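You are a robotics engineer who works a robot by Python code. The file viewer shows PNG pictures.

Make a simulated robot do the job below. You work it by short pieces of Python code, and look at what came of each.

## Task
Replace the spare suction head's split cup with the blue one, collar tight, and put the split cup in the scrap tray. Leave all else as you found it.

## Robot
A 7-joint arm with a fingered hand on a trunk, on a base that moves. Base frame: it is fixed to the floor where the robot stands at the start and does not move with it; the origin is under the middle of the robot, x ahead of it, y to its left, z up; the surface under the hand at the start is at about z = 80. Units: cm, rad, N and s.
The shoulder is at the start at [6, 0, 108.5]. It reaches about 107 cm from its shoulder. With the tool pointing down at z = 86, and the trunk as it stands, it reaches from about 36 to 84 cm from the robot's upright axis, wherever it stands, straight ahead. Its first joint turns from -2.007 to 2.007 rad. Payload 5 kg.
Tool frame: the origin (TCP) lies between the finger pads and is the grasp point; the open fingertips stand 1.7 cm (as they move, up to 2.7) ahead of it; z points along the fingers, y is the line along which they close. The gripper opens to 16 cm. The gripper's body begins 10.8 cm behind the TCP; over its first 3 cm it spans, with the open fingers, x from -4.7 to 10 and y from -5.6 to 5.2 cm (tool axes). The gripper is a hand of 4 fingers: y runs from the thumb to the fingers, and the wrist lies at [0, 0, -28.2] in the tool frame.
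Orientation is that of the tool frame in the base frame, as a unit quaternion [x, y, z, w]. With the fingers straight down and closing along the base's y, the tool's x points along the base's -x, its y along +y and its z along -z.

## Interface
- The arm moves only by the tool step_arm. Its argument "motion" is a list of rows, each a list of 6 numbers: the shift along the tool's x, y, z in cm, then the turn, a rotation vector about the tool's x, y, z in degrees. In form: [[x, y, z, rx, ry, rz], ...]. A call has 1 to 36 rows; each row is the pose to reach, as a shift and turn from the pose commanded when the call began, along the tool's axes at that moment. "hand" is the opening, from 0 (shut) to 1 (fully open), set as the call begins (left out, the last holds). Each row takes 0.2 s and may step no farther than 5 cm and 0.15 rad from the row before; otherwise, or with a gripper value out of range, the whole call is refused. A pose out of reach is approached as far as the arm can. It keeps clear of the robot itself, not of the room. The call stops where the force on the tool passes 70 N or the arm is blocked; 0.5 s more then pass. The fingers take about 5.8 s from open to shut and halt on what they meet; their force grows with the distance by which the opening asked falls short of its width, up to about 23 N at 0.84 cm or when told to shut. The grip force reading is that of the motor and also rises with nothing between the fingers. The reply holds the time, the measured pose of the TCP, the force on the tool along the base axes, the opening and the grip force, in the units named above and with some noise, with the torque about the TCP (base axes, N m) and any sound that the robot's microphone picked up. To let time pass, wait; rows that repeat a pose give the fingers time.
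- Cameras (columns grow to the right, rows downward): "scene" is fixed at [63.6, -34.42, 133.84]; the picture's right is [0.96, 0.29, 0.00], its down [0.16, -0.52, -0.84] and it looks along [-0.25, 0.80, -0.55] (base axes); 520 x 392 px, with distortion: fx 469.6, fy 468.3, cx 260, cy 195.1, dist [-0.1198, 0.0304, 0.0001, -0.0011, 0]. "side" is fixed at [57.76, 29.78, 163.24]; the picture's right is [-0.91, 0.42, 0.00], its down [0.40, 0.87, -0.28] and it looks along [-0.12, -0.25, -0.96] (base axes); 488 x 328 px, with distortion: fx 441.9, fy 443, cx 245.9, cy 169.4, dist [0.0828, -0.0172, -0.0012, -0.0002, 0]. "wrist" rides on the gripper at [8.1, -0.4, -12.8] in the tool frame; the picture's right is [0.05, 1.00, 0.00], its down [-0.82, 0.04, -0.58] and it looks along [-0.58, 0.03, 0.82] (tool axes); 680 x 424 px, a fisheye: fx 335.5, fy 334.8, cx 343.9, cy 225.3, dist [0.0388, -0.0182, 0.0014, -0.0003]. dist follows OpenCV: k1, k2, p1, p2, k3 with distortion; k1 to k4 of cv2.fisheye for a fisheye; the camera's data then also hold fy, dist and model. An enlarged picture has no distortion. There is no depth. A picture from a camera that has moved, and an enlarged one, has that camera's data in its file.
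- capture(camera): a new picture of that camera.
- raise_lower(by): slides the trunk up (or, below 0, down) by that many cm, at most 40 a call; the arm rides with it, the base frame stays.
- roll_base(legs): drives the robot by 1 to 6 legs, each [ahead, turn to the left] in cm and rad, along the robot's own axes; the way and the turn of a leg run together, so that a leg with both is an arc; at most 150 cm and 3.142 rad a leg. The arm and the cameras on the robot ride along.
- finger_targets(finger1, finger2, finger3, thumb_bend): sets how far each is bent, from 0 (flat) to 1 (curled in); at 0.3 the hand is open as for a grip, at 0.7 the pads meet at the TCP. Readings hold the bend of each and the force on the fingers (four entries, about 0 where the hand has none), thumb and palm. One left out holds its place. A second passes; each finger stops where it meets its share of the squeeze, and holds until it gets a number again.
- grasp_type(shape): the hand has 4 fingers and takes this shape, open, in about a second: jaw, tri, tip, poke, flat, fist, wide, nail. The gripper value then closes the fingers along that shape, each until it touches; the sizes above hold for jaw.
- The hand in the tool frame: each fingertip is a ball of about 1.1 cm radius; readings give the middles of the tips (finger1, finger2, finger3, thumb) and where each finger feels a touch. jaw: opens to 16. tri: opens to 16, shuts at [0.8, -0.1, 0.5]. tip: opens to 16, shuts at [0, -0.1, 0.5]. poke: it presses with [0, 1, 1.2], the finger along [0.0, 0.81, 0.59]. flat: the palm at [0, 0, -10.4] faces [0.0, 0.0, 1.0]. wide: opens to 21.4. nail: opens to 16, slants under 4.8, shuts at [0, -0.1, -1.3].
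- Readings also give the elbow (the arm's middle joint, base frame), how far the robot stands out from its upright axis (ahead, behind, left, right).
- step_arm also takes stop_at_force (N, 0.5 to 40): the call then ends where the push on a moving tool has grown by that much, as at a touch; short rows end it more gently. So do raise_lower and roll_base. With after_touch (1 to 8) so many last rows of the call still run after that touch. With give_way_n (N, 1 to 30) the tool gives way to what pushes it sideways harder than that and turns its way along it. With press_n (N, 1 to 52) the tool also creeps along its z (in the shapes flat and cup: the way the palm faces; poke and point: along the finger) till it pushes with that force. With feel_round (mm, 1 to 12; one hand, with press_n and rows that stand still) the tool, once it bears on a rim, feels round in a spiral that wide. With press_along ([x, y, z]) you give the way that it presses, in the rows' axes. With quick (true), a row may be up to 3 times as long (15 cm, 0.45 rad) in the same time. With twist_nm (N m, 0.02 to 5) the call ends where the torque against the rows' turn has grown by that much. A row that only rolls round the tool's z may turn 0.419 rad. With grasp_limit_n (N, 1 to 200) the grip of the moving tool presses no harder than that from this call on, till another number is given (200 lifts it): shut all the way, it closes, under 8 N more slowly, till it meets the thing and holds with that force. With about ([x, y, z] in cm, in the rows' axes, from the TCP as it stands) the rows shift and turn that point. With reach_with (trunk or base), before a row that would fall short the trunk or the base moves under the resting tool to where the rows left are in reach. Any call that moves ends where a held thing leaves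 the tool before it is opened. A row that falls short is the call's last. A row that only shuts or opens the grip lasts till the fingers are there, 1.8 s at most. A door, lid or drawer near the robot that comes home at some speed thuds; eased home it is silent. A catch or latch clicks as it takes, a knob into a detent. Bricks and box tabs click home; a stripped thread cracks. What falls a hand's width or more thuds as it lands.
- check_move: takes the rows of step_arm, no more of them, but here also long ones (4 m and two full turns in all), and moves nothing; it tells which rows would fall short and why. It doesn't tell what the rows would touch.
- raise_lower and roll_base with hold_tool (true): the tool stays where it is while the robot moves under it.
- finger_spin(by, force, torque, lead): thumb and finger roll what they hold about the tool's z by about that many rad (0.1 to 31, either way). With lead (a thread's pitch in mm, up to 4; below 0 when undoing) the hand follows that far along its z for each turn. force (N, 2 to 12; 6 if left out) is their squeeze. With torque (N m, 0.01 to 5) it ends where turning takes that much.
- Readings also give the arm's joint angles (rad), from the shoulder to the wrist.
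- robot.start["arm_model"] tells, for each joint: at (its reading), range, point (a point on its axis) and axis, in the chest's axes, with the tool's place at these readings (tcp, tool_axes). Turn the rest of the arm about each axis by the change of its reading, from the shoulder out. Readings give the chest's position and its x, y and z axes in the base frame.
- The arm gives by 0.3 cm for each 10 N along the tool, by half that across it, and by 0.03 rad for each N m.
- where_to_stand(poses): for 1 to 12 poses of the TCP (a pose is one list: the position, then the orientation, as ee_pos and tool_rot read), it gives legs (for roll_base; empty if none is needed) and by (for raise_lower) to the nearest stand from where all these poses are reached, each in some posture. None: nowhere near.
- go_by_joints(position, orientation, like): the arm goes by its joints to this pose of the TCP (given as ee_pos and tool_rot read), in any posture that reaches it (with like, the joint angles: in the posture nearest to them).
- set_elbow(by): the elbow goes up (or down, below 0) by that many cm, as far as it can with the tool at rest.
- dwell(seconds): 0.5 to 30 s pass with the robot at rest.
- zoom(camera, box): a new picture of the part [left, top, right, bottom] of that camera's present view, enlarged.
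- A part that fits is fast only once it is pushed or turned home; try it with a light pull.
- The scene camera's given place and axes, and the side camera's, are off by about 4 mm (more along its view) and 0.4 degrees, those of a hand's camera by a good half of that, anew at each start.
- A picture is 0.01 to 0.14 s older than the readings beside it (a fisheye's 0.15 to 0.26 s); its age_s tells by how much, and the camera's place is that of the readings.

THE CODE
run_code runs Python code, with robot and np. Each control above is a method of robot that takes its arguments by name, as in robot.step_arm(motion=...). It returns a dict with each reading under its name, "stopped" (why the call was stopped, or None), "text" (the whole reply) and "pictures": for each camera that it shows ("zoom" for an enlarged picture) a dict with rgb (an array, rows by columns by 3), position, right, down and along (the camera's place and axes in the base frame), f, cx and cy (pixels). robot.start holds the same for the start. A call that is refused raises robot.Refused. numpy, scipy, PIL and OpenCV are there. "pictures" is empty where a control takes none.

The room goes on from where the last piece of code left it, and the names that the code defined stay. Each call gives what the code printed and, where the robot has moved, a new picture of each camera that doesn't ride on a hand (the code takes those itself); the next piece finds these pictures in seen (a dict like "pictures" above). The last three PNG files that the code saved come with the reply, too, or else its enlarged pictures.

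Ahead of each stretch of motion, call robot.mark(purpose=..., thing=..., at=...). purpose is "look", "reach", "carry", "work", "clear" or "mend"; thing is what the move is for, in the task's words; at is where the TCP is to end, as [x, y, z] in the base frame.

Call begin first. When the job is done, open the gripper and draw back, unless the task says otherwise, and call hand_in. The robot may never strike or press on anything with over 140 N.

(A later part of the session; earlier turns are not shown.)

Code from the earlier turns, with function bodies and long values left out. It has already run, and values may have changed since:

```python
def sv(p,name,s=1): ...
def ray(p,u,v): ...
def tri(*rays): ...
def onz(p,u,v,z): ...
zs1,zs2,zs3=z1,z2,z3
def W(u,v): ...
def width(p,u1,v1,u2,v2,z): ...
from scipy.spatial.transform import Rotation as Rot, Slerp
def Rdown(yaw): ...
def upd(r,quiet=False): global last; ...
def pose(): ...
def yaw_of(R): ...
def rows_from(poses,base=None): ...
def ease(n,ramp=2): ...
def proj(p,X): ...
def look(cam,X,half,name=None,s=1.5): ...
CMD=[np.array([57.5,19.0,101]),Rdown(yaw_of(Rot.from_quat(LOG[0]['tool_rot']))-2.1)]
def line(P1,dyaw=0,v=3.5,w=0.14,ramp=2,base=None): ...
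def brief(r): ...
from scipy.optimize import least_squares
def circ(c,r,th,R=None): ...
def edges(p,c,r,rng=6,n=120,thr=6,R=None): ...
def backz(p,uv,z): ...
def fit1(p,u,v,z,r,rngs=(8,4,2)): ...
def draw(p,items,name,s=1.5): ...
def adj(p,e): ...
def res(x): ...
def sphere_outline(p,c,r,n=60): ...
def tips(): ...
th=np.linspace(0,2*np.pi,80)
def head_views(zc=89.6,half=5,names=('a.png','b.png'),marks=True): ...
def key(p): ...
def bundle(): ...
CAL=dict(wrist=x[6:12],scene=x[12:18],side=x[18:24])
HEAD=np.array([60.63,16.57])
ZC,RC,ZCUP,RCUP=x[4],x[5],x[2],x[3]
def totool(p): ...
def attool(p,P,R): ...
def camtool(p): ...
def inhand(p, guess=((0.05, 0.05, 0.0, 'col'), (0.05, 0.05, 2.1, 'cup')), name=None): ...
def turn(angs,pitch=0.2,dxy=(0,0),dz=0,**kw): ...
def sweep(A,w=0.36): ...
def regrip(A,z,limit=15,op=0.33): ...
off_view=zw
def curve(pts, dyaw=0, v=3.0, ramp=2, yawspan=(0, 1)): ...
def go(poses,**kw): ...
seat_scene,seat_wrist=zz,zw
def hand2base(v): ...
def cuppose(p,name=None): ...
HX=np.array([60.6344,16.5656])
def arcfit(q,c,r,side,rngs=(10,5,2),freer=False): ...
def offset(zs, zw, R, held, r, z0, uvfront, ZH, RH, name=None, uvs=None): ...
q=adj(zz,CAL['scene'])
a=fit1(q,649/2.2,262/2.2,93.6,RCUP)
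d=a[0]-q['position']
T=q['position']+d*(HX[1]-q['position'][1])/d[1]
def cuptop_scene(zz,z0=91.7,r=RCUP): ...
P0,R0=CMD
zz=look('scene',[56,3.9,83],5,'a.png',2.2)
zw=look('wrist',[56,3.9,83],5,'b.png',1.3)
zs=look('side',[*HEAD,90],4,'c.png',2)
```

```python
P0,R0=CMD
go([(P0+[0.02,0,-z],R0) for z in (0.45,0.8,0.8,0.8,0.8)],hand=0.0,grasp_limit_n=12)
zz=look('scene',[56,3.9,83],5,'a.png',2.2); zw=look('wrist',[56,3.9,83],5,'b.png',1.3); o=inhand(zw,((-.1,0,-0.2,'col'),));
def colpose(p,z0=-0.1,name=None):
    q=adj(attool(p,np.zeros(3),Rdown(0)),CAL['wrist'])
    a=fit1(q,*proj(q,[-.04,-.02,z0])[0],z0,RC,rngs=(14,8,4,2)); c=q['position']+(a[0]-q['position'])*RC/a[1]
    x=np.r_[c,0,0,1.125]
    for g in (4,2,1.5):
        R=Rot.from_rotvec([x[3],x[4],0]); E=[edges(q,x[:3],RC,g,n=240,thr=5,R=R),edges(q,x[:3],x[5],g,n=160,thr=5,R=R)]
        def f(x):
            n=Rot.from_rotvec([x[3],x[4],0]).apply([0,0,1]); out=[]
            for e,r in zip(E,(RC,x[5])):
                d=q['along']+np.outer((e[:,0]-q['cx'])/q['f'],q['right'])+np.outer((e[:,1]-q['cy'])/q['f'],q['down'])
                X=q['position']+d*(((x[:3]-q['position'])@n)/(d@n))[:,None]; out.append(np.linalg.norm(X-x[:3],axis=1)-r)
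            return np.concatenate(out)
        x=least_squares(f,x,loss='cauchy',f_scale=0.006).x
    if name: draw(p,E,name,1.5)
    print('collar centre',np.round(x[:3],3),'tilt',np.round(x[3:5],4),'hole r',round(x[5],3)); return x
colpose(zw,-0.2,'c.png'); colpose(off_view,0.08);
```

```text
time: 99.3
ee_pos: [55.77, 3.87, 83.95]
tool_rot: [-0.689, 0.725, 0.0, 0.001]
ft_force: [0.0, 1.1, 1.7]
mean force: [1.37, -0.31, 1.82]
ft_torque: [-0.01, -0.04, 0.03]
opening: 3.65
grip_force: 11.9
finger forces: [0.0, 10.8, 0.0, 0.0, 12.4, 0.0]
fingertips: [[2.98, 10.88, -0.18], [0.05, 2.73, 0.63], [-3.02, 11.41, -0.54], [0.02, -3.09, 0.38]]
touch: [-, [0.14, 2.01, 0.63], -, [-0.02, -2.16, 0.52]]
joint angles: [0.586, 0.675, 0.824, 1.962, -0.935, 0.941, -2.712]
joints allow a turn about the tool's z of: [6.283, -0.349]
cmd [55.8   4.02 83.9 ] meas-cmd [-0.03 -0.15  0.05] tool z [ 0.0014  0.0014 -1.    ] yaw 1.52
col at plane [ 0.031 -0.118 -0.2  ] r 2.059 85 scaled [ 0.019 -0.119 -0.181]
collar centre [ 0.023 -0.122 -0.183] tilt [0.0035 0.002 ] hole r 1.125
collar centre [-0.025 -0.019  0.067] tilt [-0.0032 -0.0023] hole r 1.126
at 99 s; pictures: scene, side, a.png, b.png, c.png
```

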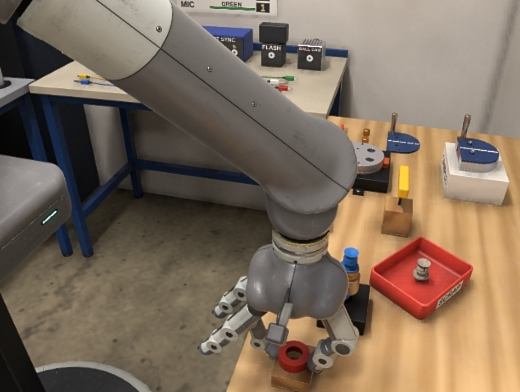

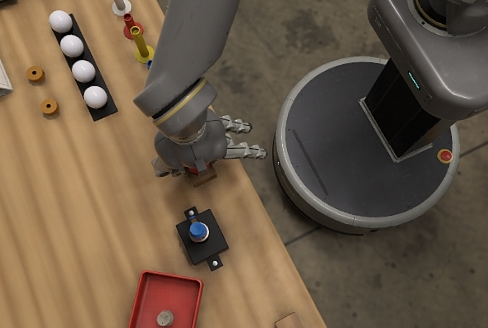

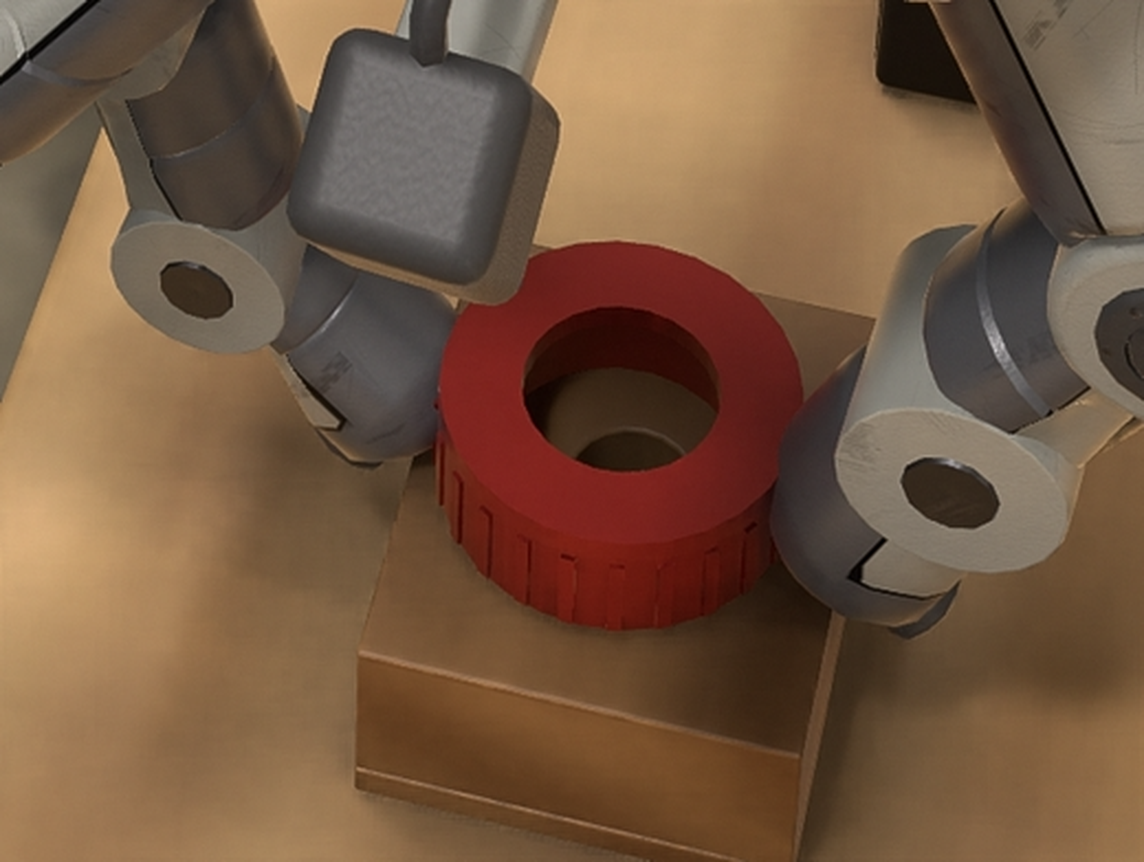

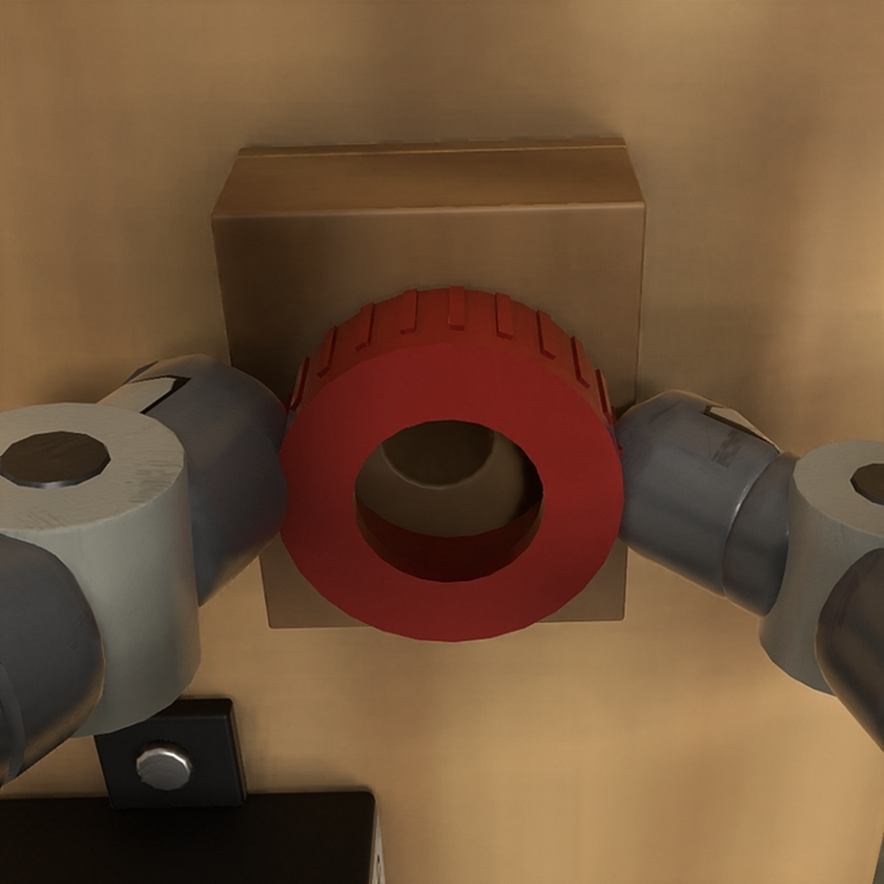

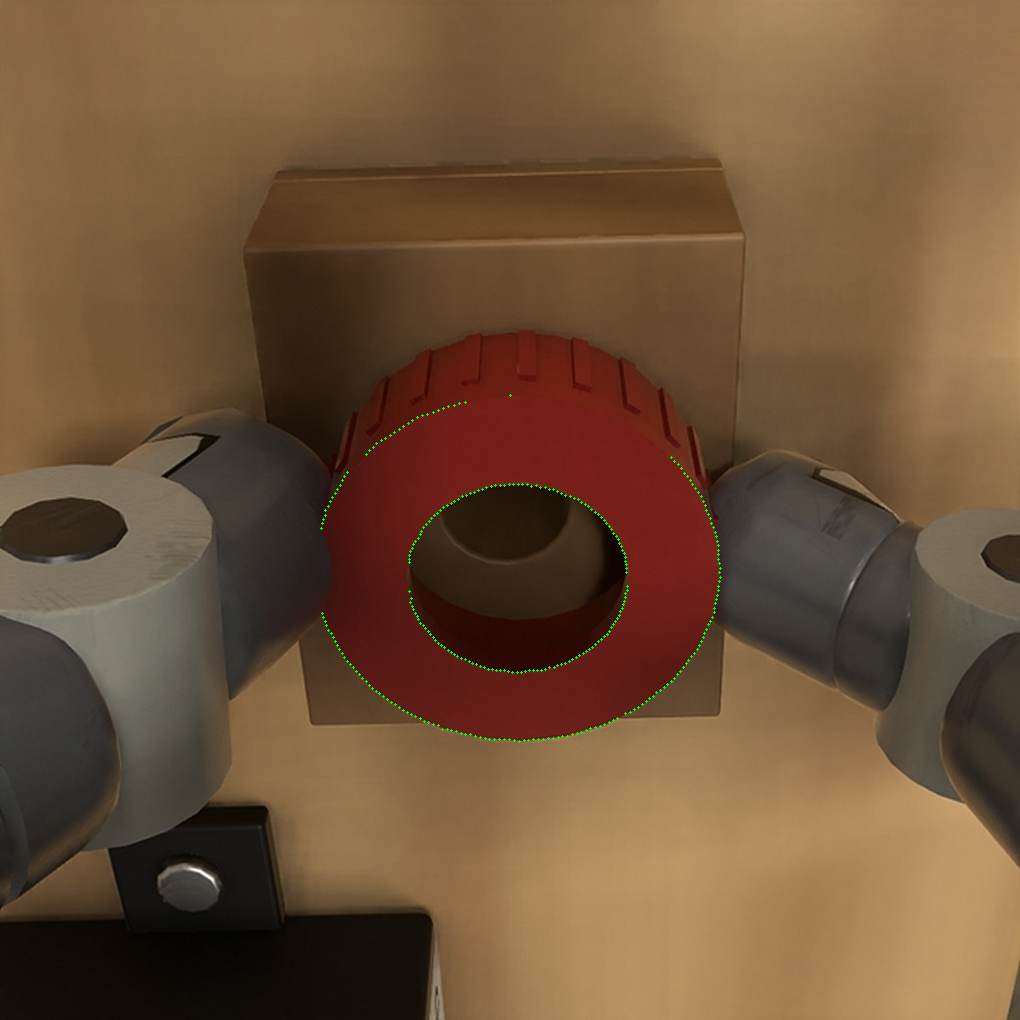

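```python
robot.mark(purpose='carry',thing='collar',at=[60.6,16.55,90.4])
P0=CMD[0]
ps=curve([P0+[0,0.1,2.5],[57.2,7.5,92.5],[60.1,14.6,94.9],[60.62,16.71,94.2]],1.70-yaw_of(CMD[1]),v=2.6,ramp=3)
ps+=[(np.array([60.62,16.71,z]),ps[-1][1]) for z in (93.8,93.4,93.1,92.95,92.92)]
go(ps)
zz=look('scene',[*HEAD,91.5],4.5,'a.png',2.2); zw=look('wrist',[*HEAD,92],4.5,'b.png',1.3); cp=colpose(zw,-0.2);
```

```text
time: 102.8
ee_pos: [60.64, 16.38, 93.06]
tool_rot: [0.752, -0.659, 0.001, 0.001]
ft_force: [-0.2, 0.8, -0.3]
ft_torque: [0.02, -0.02, 0.03]
opening: 3.6
grip_force: 12.5
finger forces: [0.0, 10.9, 0.0, 0.0, 11.0, 0.1]
fingertips: [[2.96, 10.2, 0.19], [0.05, 2.73, 0.63], [-2.95, 9.36, 0.35], [-0.02, -2.99, 0.44]]
touch: [-, [0.07, 1.97, 0.63], -, [-0.05, -2.05, 0.34]]
joint angles: [0.337, 0.691, 0.89, 1.663, -0.953, 1.274, -2.896]
joints allow a turn about the tool's z of: [6.283, -0.175]
cmd [60.62 16.71 92.92] meas-cmd [ 0.02 -0.33  0.14] tool z [ 0.0002 -0.0028 -1.    ] yaw 1.702
collar centre [ 0.027 -0.076 -0.184] tilt [-0.0052  0.0027] hole r 1.125
at 103 s; pictures: scene, side, a.png, b.png
```

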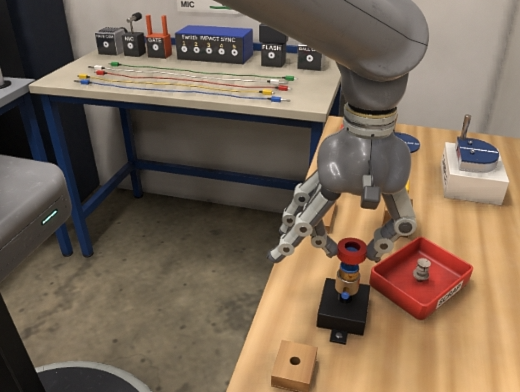

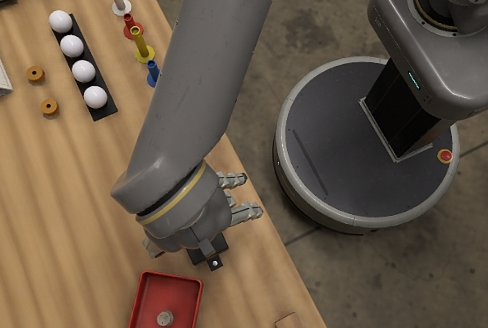

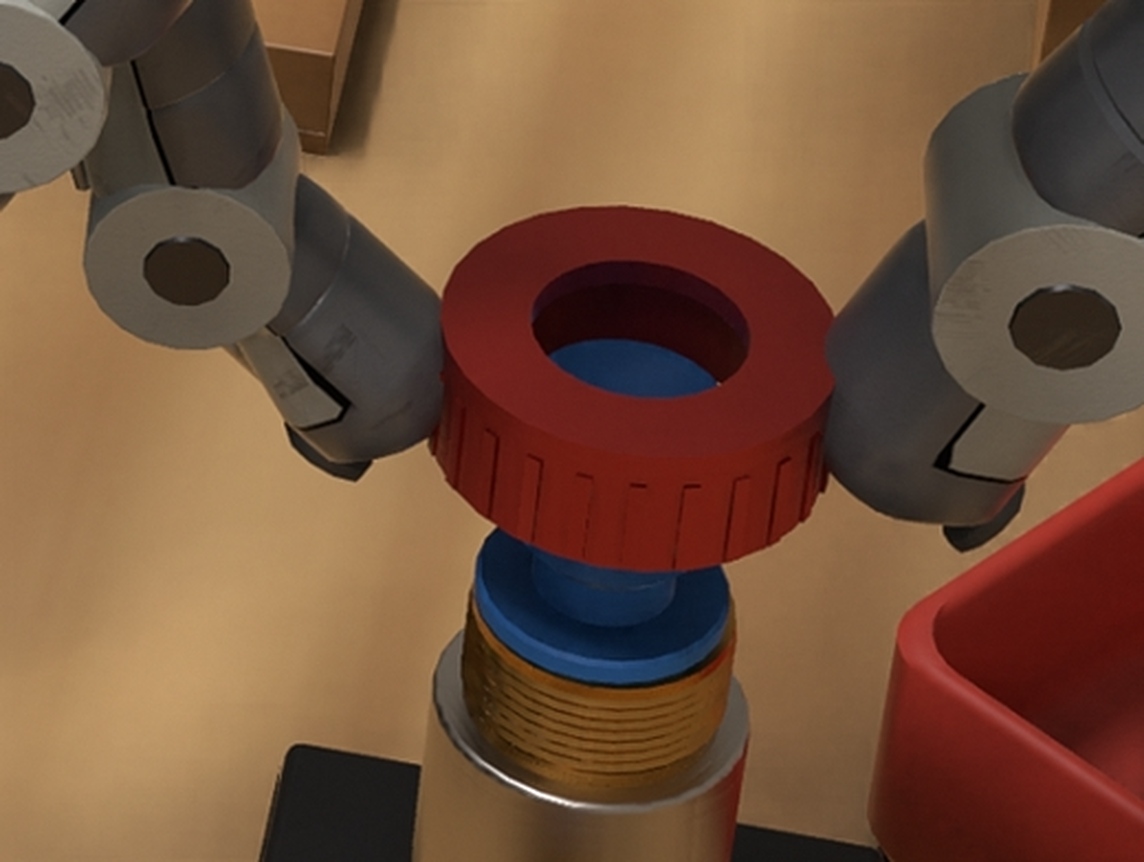

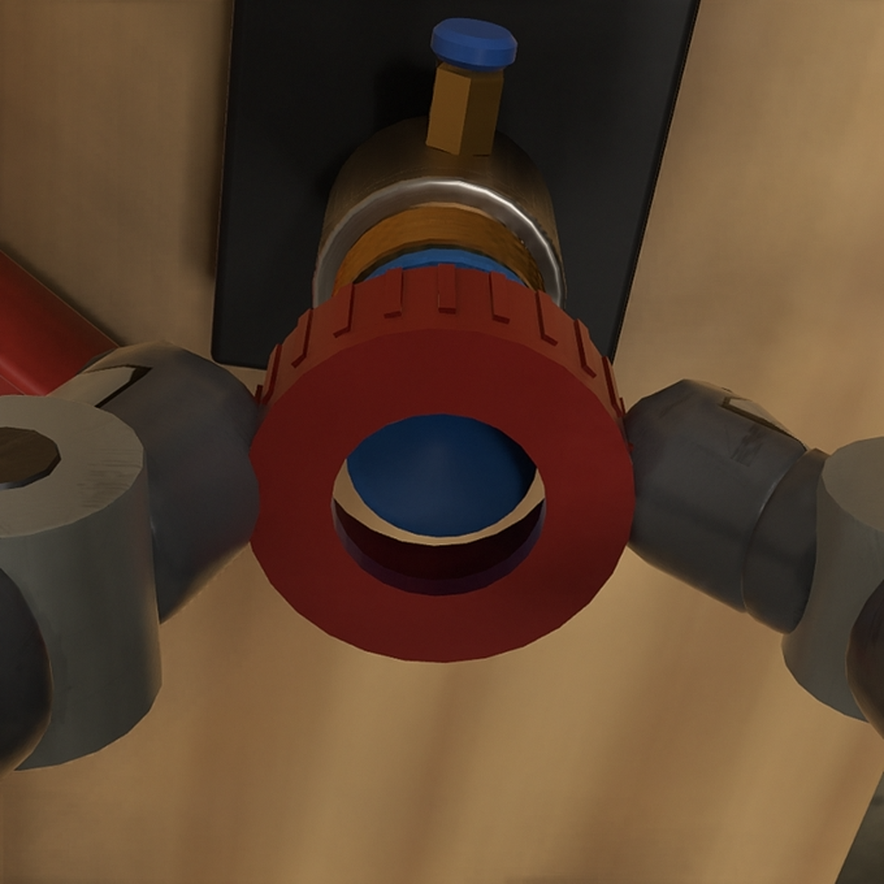

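```python
qs=adj(zs,CAL['side']); b=fit1(qs,497/2,312/2,91.676,RCUP); print('blue top, side camera',b[0][:2]-HX,b[1])
b=fit1(adj(zs2,CAL['side']),441/2,309/2,91.676,RCUP); print('old cup, side camera',b[0][:2]-HX,b[1])
T=cuptop_scene(zz,92.65,RC)
qs=adj(zz,CAL['scene']); d1=T-qs['position']; d1/=np.linalg.norm(d1)
R=CMD[1]; hb=(R*Rdown(0).inv()).apply(cp[:3])
for dz in (-0.1,0,0.1):
    Tz=T+d1*dz/d1[2]
    qw=adj(attool(zw,Tz-hb,R),CAL['wrist']); side=(qw['position'][:2]-HX); side/=np.linalg.norm(side)
    c,e=arcfit(qw,onz(qw,442/1.3,537/1.3,91.676)+np.r_[side*RCUP,0],RCUP,-side,(3,2,1.5))
    c2,e2=arcfit(qw,onz(qw,439/1.3,205/1.3,87.75)-np.r_[side*1.45,0],1.45,side,(5,3,2))
    print(dz,'collar',np.round(Tz-np.r_[HX,0],3),'cup',np.round(c[:2]-HX,3),len(e),'thread base',np.round(c2[:2]-HX,3),len(e2))
draw(zw,[e,e2],'b.png',1.5)
```

```text
blue top, side camera [-0.0486 -0.0016] 1.065965483899606
old cup, side camera [-0.0015  0.0009] 1.06684696750999
top if on the axis in y [60.6227 16.5656 92.7092] 2.0522193275345026 87
-0.1 collar [-0.018  0.125 92.609] cup [-0.034  0.02 ] 92 thread base [-0.011  0.114] 84
0 collar [-0.012 -0.    92.709] cup [-0.039 -0.039] 92 thread base [-0.009  0.026] 82
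0.1 collar [-0.005 -0.125 92.809] cup [-0.045 -0.098] 92 thread base [-0.007 -0.064] 85
at 103 s; pictures: b.png
```

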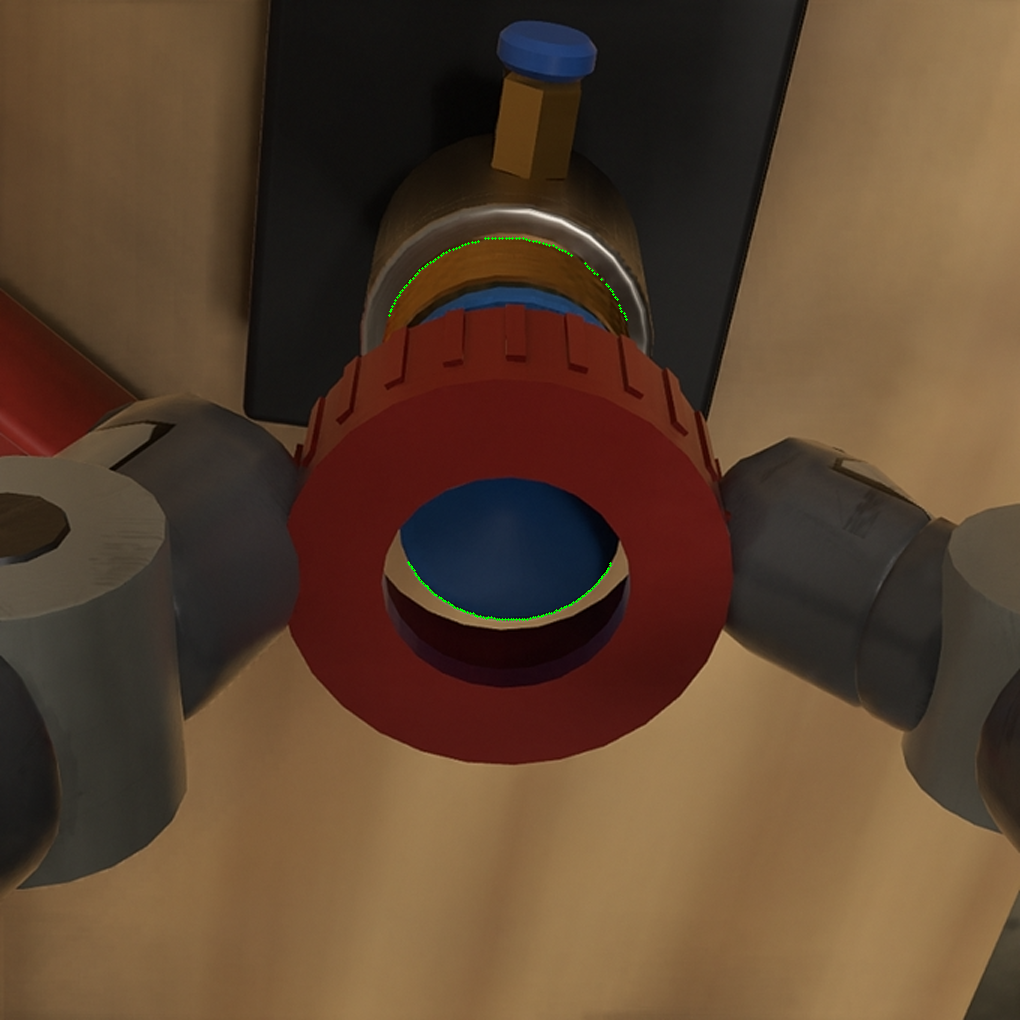

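```python
P0,R0=CMD; d=np.array([0.0,-0.05,0])
go([(P0+d+[0,0,-z],R0) for z in (0.25,0.5,0.7,0.9,1.1,1.3,1.5,1.7,1.9,2.1,2.3,2.45,2.58,2.7,2.8)],stop_at_force=2.5)
zz,zw=head_views(90.2); colpose(zw,-0.2); cuptop_scene(zz,CMD[0][2]-0.2,RC);
```

```text
time: 106.1
ee_pos: [60.49, 16.63, 90.45]
tool_rot: [0.752, -0.659, 0.001, 0.001]
ft_force: [-0.4, -0.6, -1.4]
ft_torque: [-0.03, 0.01, -0.01]
opening: 3.58
grip_force: 11.9
finger forces: [0.0, 10.8, 0.0, 0.0, 10.8, 0.0]
fingertips: [[2.96, 10.2, 0.19], [0.05, 2.73, 0.63], [-2.95, 9.36, 0.35], [0.03, -3.11, 0.42]]
touch: [-, [0.17, 2.02, 0.64], -, [-0.18, -2.13, 0.4]]
joint angles: [0.326, 0.723, 0.869, 1.681, -0.967, 1.223, -2.859]
joints allow a turn about the tool's z of: [6.283, -0.175]
stopped in row 14: the force on the tool changed by as much as was asked; the commanded pose now lies on the row's line, as far along as the tool got
cmd [60.62 16.66 90.52] meas-cmd [-0.13 -0.03 -0.07] tool z [ 0.0002 -0.0028 -1.    ] yaw 1.702
collar centre [ 0.025 -0.081 -0.207] tilt [-0.0018 -0.0026] hole r 1.124
top if on the axis in y [60.6267 16.5656 90.1662] 2.0458295201888785 76
at 106 s; pictures: scene, side, a.png, b.png
```

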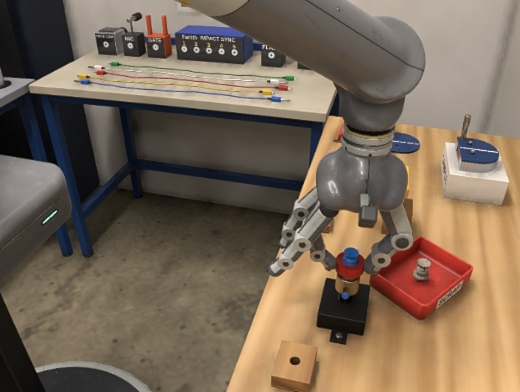

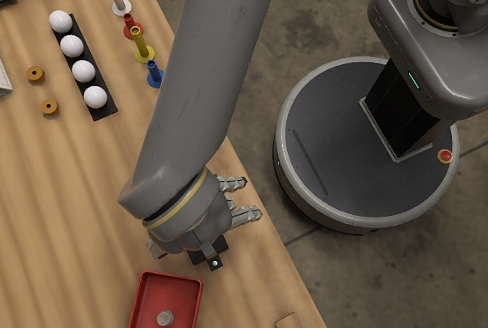

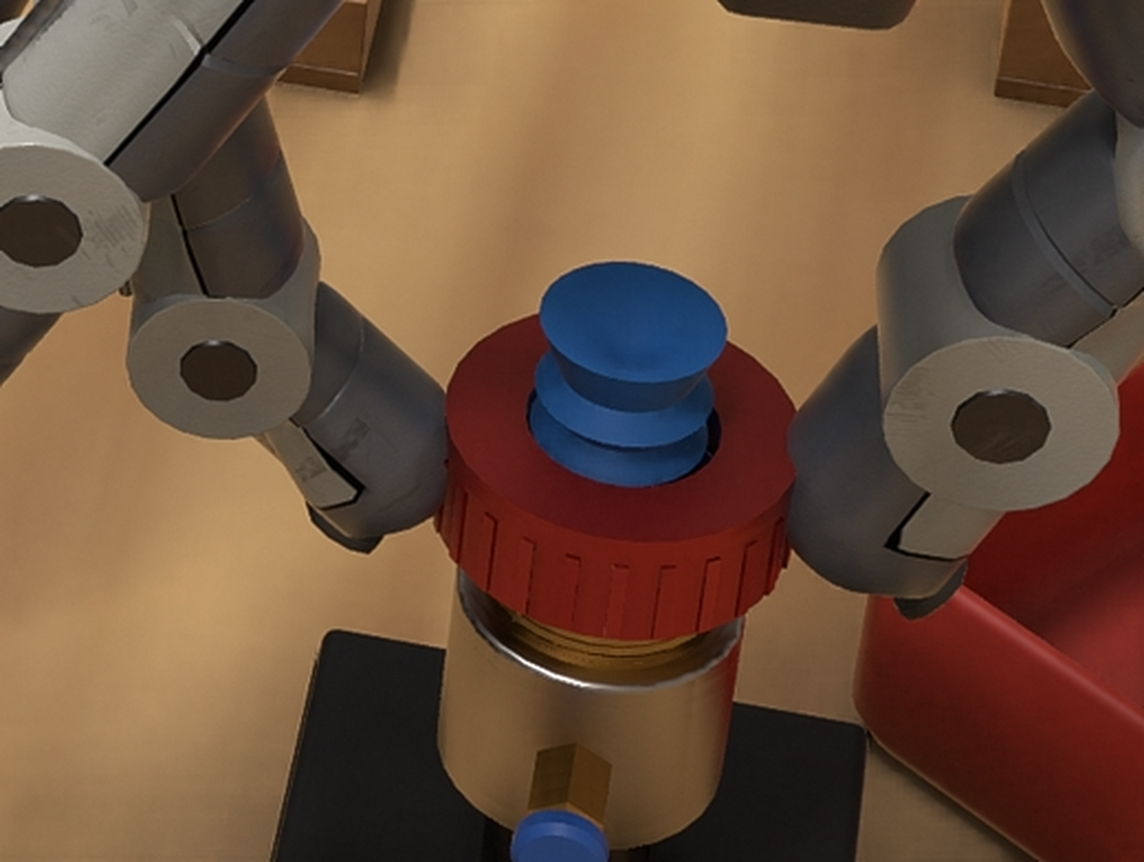

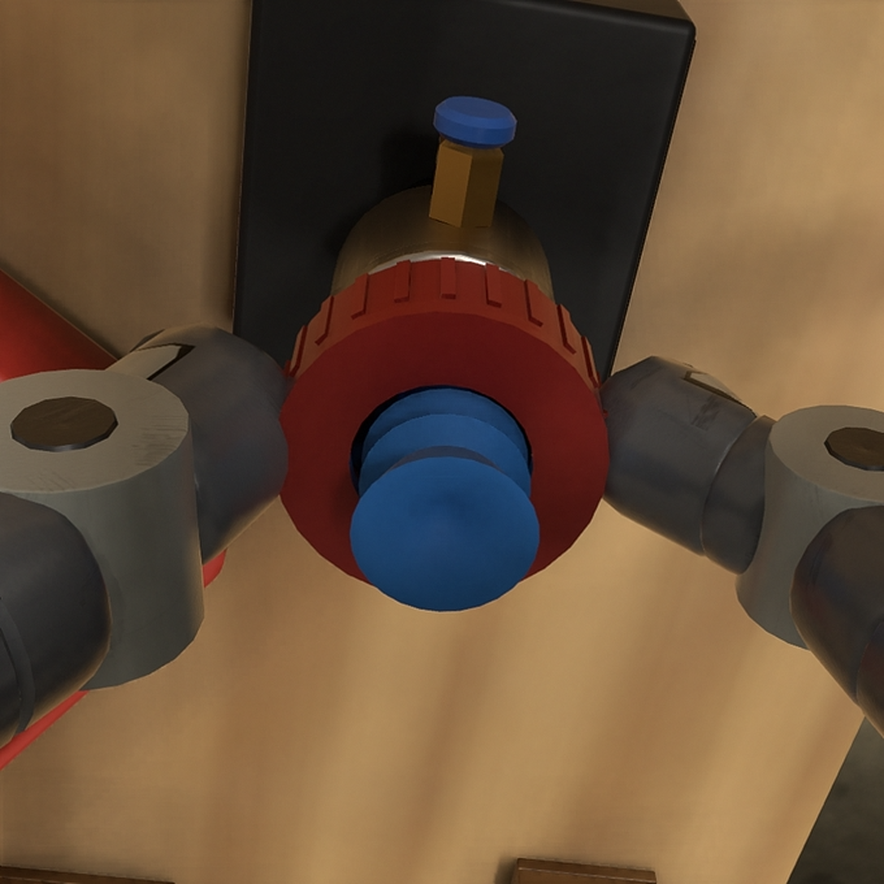

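```python
robot.mark(purpose='work',thing='collar',at=[60.6,16.55,90.2])
CMD[0][2]=90.42
ECC=np.array([-0.06,-0.06,0])
def turn(angs,pitch=0.15,dxy=(0,0),dz=0,pre=0,**kw):
    P0,R0=CMD; A=angs[-1]; C=P0+R0.apply(ECC); out=[]
    for a in angs:
        R=Rot.from_euler('z',a)*R0
        out.append((C-R.apply(ECC)+np.r_[np.array(dxy)*a/A,pre+pitch*a/(2*np.pi)+dz*a/A],R))
    return go(out,**kw)
turn(-np.cumsum([.03,.1,.15,.2,.25,.3,.35,.35,.35,.35,.3,.2,.07]),pre=-0.16,twist_nm=0.25); IN=3.0
zz,zw=head_views(90.0); colpose(zw,-0.2); cuptop_scene(zz,90.1,RC); print('expected',90.166-IN*.15/2/np.pi)
```

```text
time: 109.0
ee_pos: [60.61, 16.66, 90.3]
tool_rot: [0.607, 0.795, 0.001, -0.001]
ft_force: [-0.4, -0.2, 3.5]
ft_torque: [0.01, 0.02, 0.04]
opening: 3.58
grip_force: 11.9
finger forces: [0.1, 11.2, 0.0, 0.0, 11.3, 0.0]
fingertips: [[2.96, 10.2, 0.19], [0.05, 2.73, 0.63], [-2.95, 9.36, 0.35], [0.02, -2.98, 0.44]]
touch: [-, [0.08, 2.09, 0.58], -, [-0.06, -2.01, 0.47]]
joint angles: [-0.052, 0.571, 0.319, 1.679, -0.504, 1.082, -0.106]
joints allow a turn about the tool's z of: [5.061, -3.142]
cmd [60.71 16.8  90.19] meas-cmd [-0.1  -0.14  0.11] tool z [-0.0004  0.0028 -1.    ] yaw -1.304
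collar centre [ 0.024 -0.072 -0.147] tilt [-0.0004  0.0006] hole r 1.124
top if on the axis in y [60.6287 16.5656 90.0922] 2.0548062367032407 75
expected 90.09438027560864
at 109 s; pictures: scene, side, a.png, b.png
```

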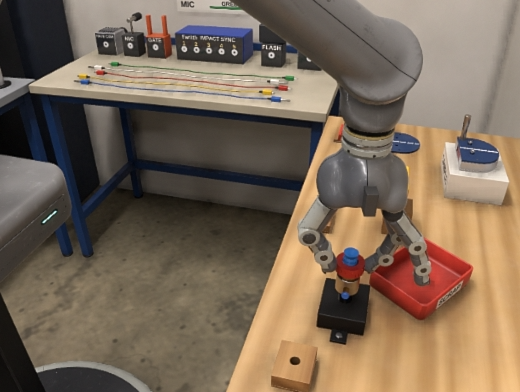

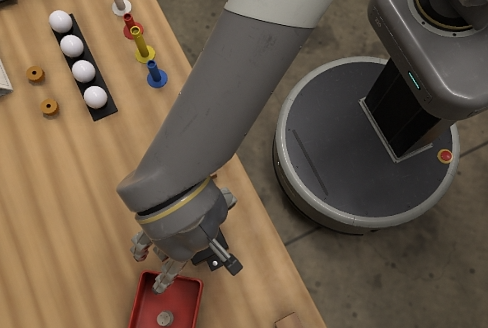

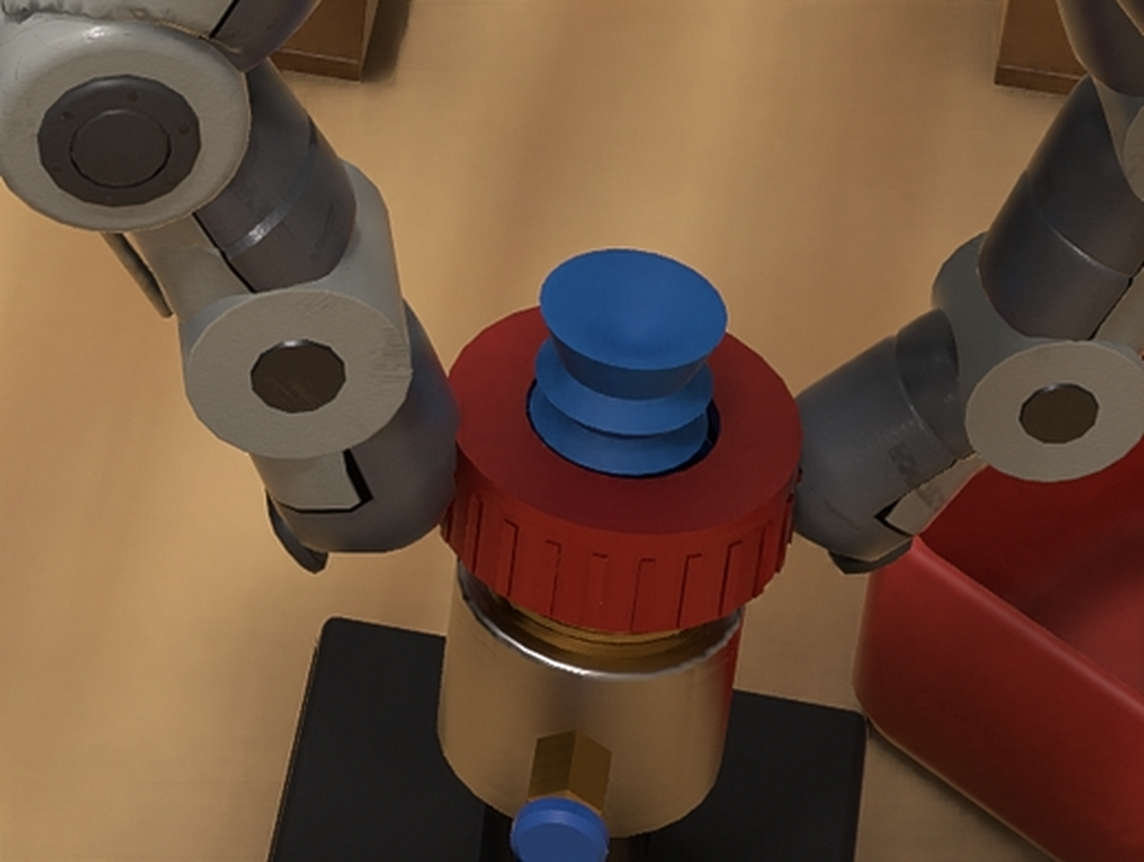

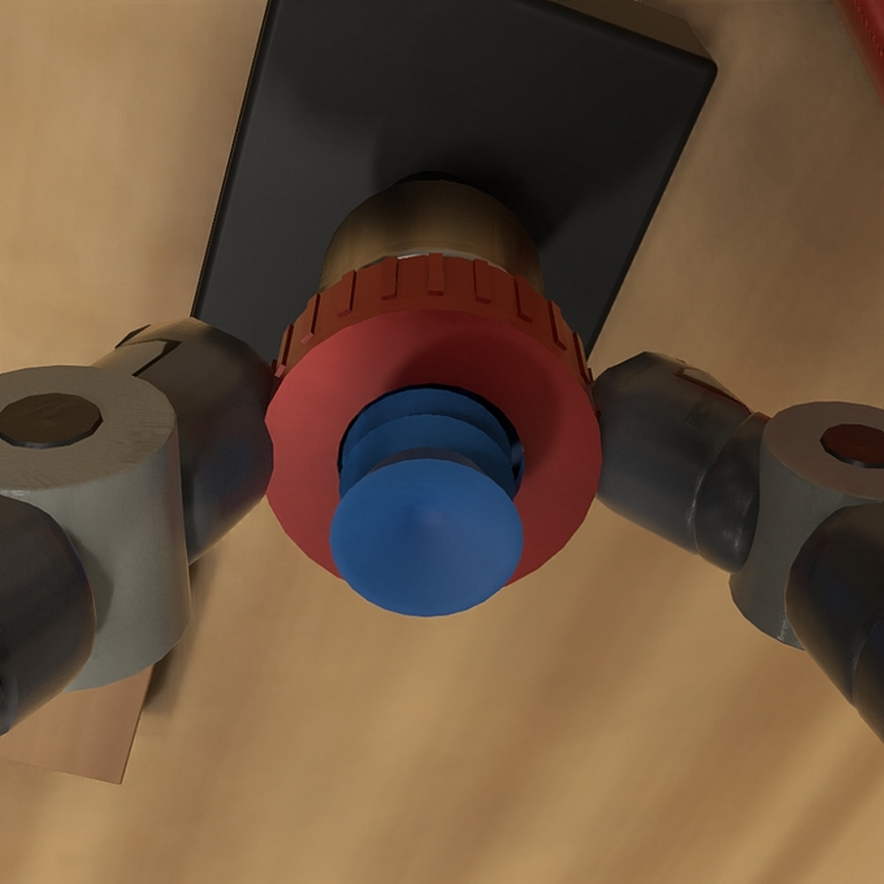

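```python
HC=(CMD[0]+CMD[1].apply(ECC))[:2]; print(HC)
r=turn(sweep(-3.6,0.4),dz=0.08,twist_nm=0.3); IN+=3.6
def height():
    zz=look('scene',[*HEAD,90],5,'a.png',2.2); e=90.166-IN*.15/2/np.pi; T=cuptop_scene(zz,e,RC); print('expected',e,'IN',IN); return T[2],e
h,e=height()
ECC=np.array([0.0,0.0,0])
for i in range(2):
    if r['stopped'] or abs(h-e)>0.04: break
    robot.mark(purpose='work',thing='collar',at=[60.6,16.55,round(e-0.15,2)])
    regrip(6.6,e+0.03,limit=14)
    r=turn(sweep(-6.6,0.4),twist_nm=0.3); IN+=6.6
    h,e=height()
zw=look('wrist',[*HEAD,89.7],5,'b.png',1.3); colpose(zw,0.05);
```

```text
[60.6718 16.7272]
time: 111.7
ee_pos: [60.56, 16.48, 90.21]
tool_rot: [-0.639, 0.769, 0.001, -0.001]
ft_force: [0.2, -0.3, 0.5]
ft_torque: [-0.01, -0.01, 0.08]
opening: 3.58
grip_force: 12.1
finger forces: [0.1, 11.1, 0.1, 0.0, 10.9, 0.1]
fingertips: [[2.96, 10.2, 0.19], [0.0, 2.8, 0.53], [-2.95, 9.36, 0.35], [0.02, -2.98, 0.44]]
touch: [-, [0.13, 2.01, 0.6], -, [-0.07, -1.94, 0.45]]
joint angles: [-0.737, 0.627, -0.597, 1.682, 0.11, 1.127, 3.005]
joints allow a turn about the tool's z of: [1.396, -6.283]
cmd [60.6  16.68 90.18] meas-cmd [-0.04 -0.2   0.03] tool z [-0.0028  0.0003 -1.    ] yaw 1.387
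top if on the axis in y [60.6264 16.5656 90.007 ] 2.0539191710253473 75
expected 90.00843660633902 IN 6.6
time: 117.0
ee_pos: [60.52, 16.56, 90.21]
tool_rot: [0.753, -0.658, 0.001, -0.002]
ft_force: [-0.5, -0.2, 1.0]
ft_torque: [-0.01, -0.03, -0.05]
opening: 5.28
grip_force: 0.2
finger forces: [0.0, 0.0, 0.0, 0.0, 0.0, 0.0]
fingertips: [[2.98, 12.38, -1.29], [-0.01, 3.79, 0.64], [-3.07, 12.51, -1.58], [0.05, -3.86, 0.44]]
joint angles: [0.269, 0.686, 0.777, 1.688, -0.876, 1.171, -2.894]
joints allow a turn about the tool's z of: [6.283, -0.175]
cmd [60.67 16.73 90.04] meas-cmd [-0.15 -0.17  0.17] tool z [ 0.0041  0.0017 -1.    ] yaw 1.705
time: 118.7
ee_pos: [60.62, 16.58, 90.05]
tool_rot: [0.752, -0.659, 0.001, -0.001]
ft_force: [0.0, 0.0, -0.1]
mean force: [-0.16, -0.11, -0.02]
ft_torque: [-0.03, 0.01, 0.07]
opening: 3.75
grip_force: 13.9
finger forces: [0.0, 12.0, 0.0, 0.1, 11.9, 0.0]
fingertips: [[2.99, 10.44, 0.04], [0.04, 2.84, 0.56], [-3.01, 10.57, -0.12], [-0.05, -3.16, 0.39]]
touch: [-, [-0.16, 1.96, 0.62], -, [0.2, -2.1, 0.43]]
joint angles: [0.269, 0.686, 0.775, 1.688, -0.876, 1.171, -2.89]
joints allow a turn about the tool's z of: [6.283, -0.175]
cmd [60.67 16.73 90.04] meas-cmd [-0.05 -0.15  0.01] tool z [ 0.0028  0.0002 -1.    ] yaw 1.702
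time: 123.1
ee_pos: [60.57, 16.53, 89.82]
tool_rot: [-0.638, 0.77, -0.001, 0.0]
ft_force: [0.4, -0.6, 0.5]
ft_torque: [-0.03, 0.0, 0.05]
opening: 3.75
grip_force: 14.1
finger forces: [0.0, 12.5, 0.0, 0.0, 12.2, 0.0]
fingertips: [[2.95, 9.52, 0.39], [0.04, 2.84, 0.56], [-3.02, 9.5, 0.39], [-0.05, -3.16, 0.39]]
touch: [-, [-0.18, 2.1, 0.65], -, [0.24, -2.12, 0.4]]
joint angles: [-0.824, 0.672, -0.723, 1.682, 0.197, 1.155, 2.93]
joints allow a turn about the tool's z of: [1.396, -6.283]
cmd [60.67 16.73 89.88] meas-cmd [-0.1  -0.2  -0.06] tool z [ 0.0013 -0.0015 -1.    ] yaw 1.384
top if on the axis in y [60.6247 16.5656 89.8493] 2.0541921374469796 81
expected 89.85087321267804 IN 13.2
time: 128.3
ee_pos: [60.59, 16.5, 89.81]
tool_rot: [0.753, -0.658, 0.0, -0.001]
ft_force: [0.5, -0.2, -1.0]
ft_torque: [0.04, 0.02, -0.03]
opening: 5.26
grip_force: 0.0
finger forces: [0.1, 0.0, 0.0, 0.0, 0.1, 0.0]
fingertips: [[2.97, 12.5, -1.44], [0.0, 3.7, 0.6], [-2.98, 12.36, -1.57], [-0.02, -3.87, 0.34]]
joint angles: [0.225, 0.665, 0.707, 1.684, -0.817, 1.148, -2.927]
joints allow a turn about the tool's z of: [6.283, -0.175]
cmd [60.67 16.73 89.88] meas-cmd [-0.08 -0.23 -0.07] tool z [ 0.0013  0.0015 -1.    ] yaw 1.705
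time: 130.0
ee_pos: [60.57, 16.53, 89.79]
tool_rot: [0.751, -0.66, 0.001, 0.0]
ft_force: [0.7, -0.5, -0.6]
mean force: [-0.21, -0.19, -0.13]
ft_torque: [-0.02, 0.06, -0.02]
opening: 3.54
grip_force: 13.6
finger forces: [0.0, 12.7, 0.0, 0.0, 12.3, 0.0]
fingertips: [[3.0, 10.72, -0.21], [-0.05, 2.83, 0.62], [-3.04, 10.75, -0.22], [-0.01, -3.04, 0.4]]
touch: [-, [0.12, 2.0, 0.65], -, [-0.09, -1.97, 0.48]]
joint angles: [0.223, 0.665, 0.705, 1.684, -0.813, 1.148, -2.92]
joints allow a turn about the tool's z of: [6.283, -0.175]
cmd [60.67 16.73 89.88] meas-cmd [-0.1  -0.2  -0.09] tool z [ 0.0015 -0.0013 -1.    ] yaw 1.7
time: 134.6
ee_pos: [60.61, 16.55, 89.84]
tool_rot: [-0.638, 0.77, 0.0, 0.001]
ft_force: [-0.9, -0.9, -0.2]
ft_torque: [-0.04, 0.01, 0.0]
opening: 3.53
grip_force: 13.6
finger forces: [0.1, 12.7, 0.0, 0.0, 12.5, 0.0]
fingertips: [[3.02, 9.51, 0.41], [-0.05, 2.83, 0.62], [-2.93, 9.7, 0.43], [-0.01, -3.04, 0.4]]
touch: [-, [0.12, 1.94, 0.6], -, [-0.11, -2.03, 0.35]]
joint angles: [-0.86, 0.698, -0.78, 1.686, 0.248, 1.173, 2.885]
joints allow a turn about the tool's z of: [1.396, -6.283]
cmd [60.67 16.73 89.72] meas-cmd [-0.06 -0.18  0.12] tool z [ 0.0015  0.0013 -1.    ] yaw 1.384
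top if on the axis in y [60.6263 16.5656 89.6893] 2.0526565504614185 80
expected 89.69330981901707 IN 19.799999999999997
collar centre [-0.042 -0.039  0.029] tilt [-0.0001  0.0003] hole r 1.125
at 135 s; pictures: scene, side, a.png, b.png
```

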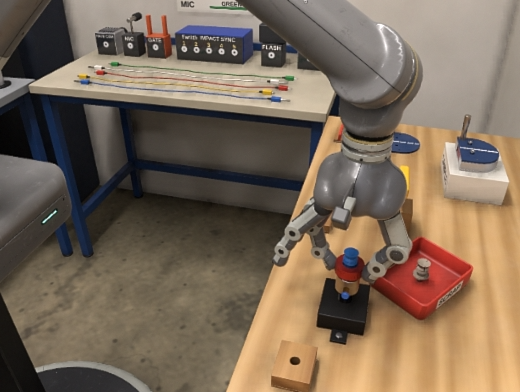

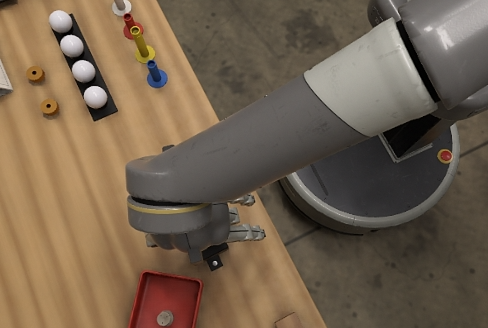

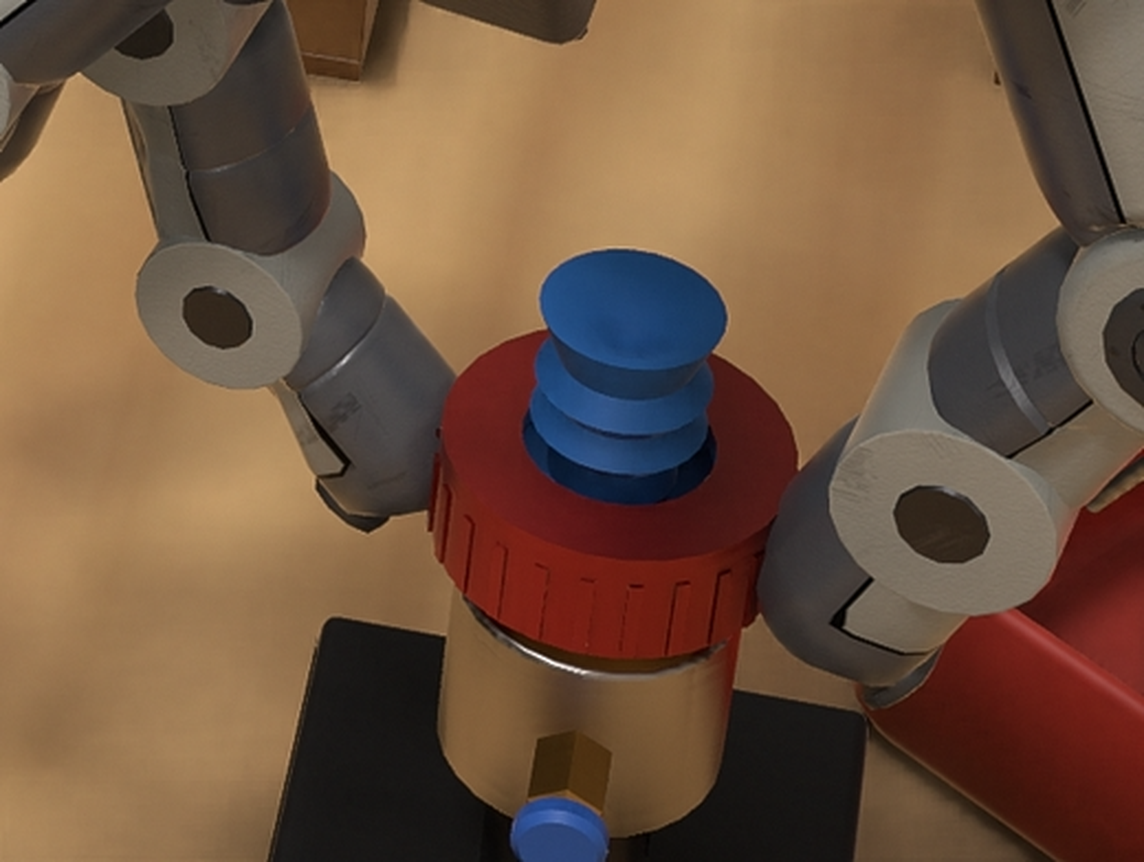

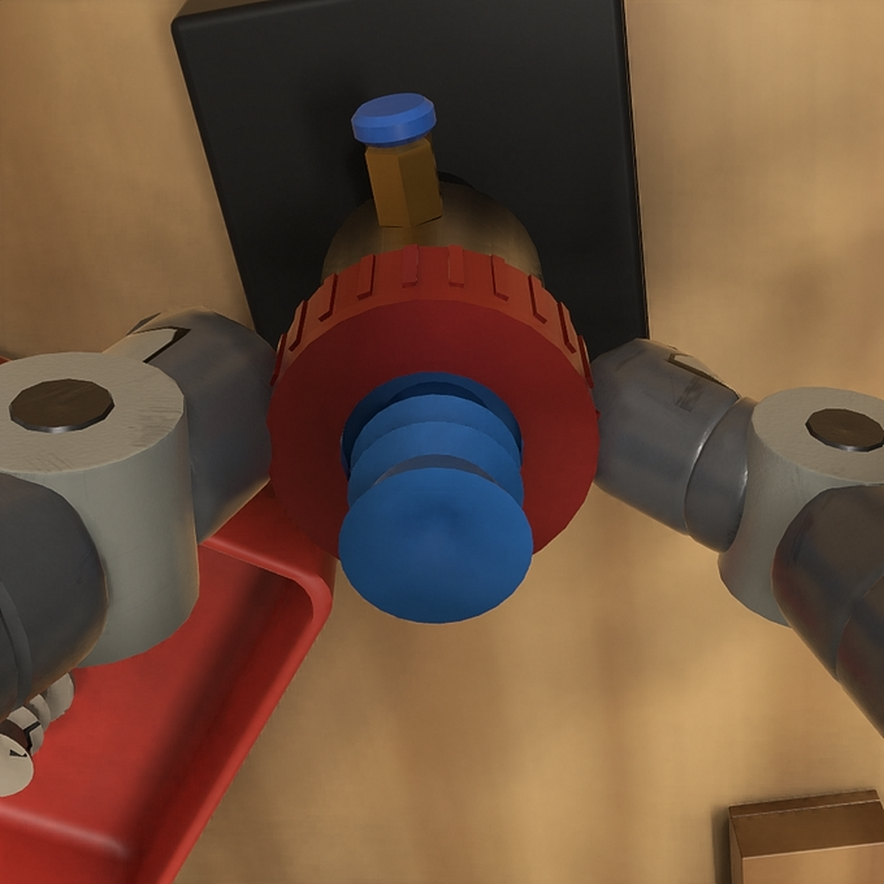

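```python
robot.mark(purpose='work',thing='collar',at=[60.6,16.55,89.5])
regrip(6.4,89.62,limit=200)
y_start=yaw_of(CMD[1]); print(y_start)
angs=-np.cumsum([.13,.27]+[.4]*9+[.3,.2,.12,.1]+[.08]*18); print(len(angs),angs[-1])
r=turn(angs,twist_nm=0.3)
a=(y_start-yaw_of(pose()[1]))%(2*np.pi); print('turned',a); IN0=IN; IN=IN0+a
height(); zw=look('wrist',[*HEAD,89.6],5,'b.png',1.3); colpose(zw,0.1);
```

```text
time: 139.7
ee_pos: [60.76, 16.45, 89.93]
tool_rot: [-0.684, 0.73, 0.001, 0.001]
ft_force: [-0.5, 0.1, -0.1]
ft_torque: [-0.02, 0.0, -0.02]
opening: 5.12
grip_force: 0.1
finger forces: [0.0, 0.0, 0.0, 0.0, 0.1, 0.0]
fingertips: [[3.07, 12.27, -1.31], [0.06, 3.62, 0.68], [-3.01, 12.47, -1.53], [-0.01, -3.82, 0.33]]
joint angles: [0.18, 0.649, 0.641, 1.684, -0.757, 1.126, -2.756]
joints allow a turn about the tool's z of: [6.283, -0.349]
cmd [60.67 16.73 89.62] meas-cmd [ 0.09 -0.28  0.31] tool z [ 0.0001  0.0028 -1.    ] yaw 1.506
time: 141.4
ee_pos: [60.64, 16.59, 89.63]
tool_rot: [-0.681, 0.732, 0.002, 0.001]
ft_force: [-1.6, -0.4, -0.4]
mean force: [-0.28, -0.12, 0.02]
ft_torque: [0.0, -0.01, -0.05]
opening: 3.54
grip_force: 23.0
finger forces: [0.1, 20.6, 0.0, 0.1, 19.9, 0.0]
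fingertips: [[3.01, 10.52, -0.04], [-0.02, 2.81, 0.57], [-2.96, 10.59, -0.05], [0.06, -2.95, 0.39]]
touch: [-, [0.11, 2.07, 0.57], -, [-0.12, -2.05, 0.4]]
joint angles: [0.18, 0.649, 0.641, 1.684, -0.756, 1.126, -2.751]
joints allow a turn about the tool's z of: [6.283, -0.349]
cmd [60.67 16.73 89.62] meas-cmd [-0.03 -0.14  0.01] tool z [-0.0013  0.0043 -1.    ] yaw 1.499
1.5000000000000004
33 -6.160000000000001
time: 148.9
ee_pos: [60.61, 16.69, 89.6]
tool_rot: [0.729, -0.685, 0.0, 0.0]
ft_force: [-0.8, 1.1, 0.7]
ft_torque: [-0.06, 0.12, 0.29]
opening: 3.42
grip_force: 22.6
finger forces: [0.0, 21.1, 0.0, 0.0, 20.3, 0.0]
fingertips: [[3.07, 9.43, 0.5], [-0.11, 2.72, 0.56], [-3.01, 9.49, 0.48], [-0.02, -2.89, 0.4]]
touch: [-, [0.01, 2.01, 0.56], -, [0.05, -1.97, 0.43]]
joint angles: [-0.826, 0.681, -0.726, 1.686, 0.215, 1.15, 2.672]
joints allow a turn about the tool's z of: [1.745, -6.283]
cmd [60.67 16.73 89.47] meas-cmd [-0.06 -0.04  0.13] tool z [ 0.  0. -1.] yaw 1.633
turned 6.150174260974692
top if on the axis in y [60.6261 16.5656 89.5488] 2.0529885060743176 85
expected 89.54648522384046 IN 25.95017426097469
collar centre [-0.131 -0.028  0.066] tilt [ 0.0022 -0.0007] hole r 1.126
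at 149 s; pictures: scene, side, a.png, b.png
```

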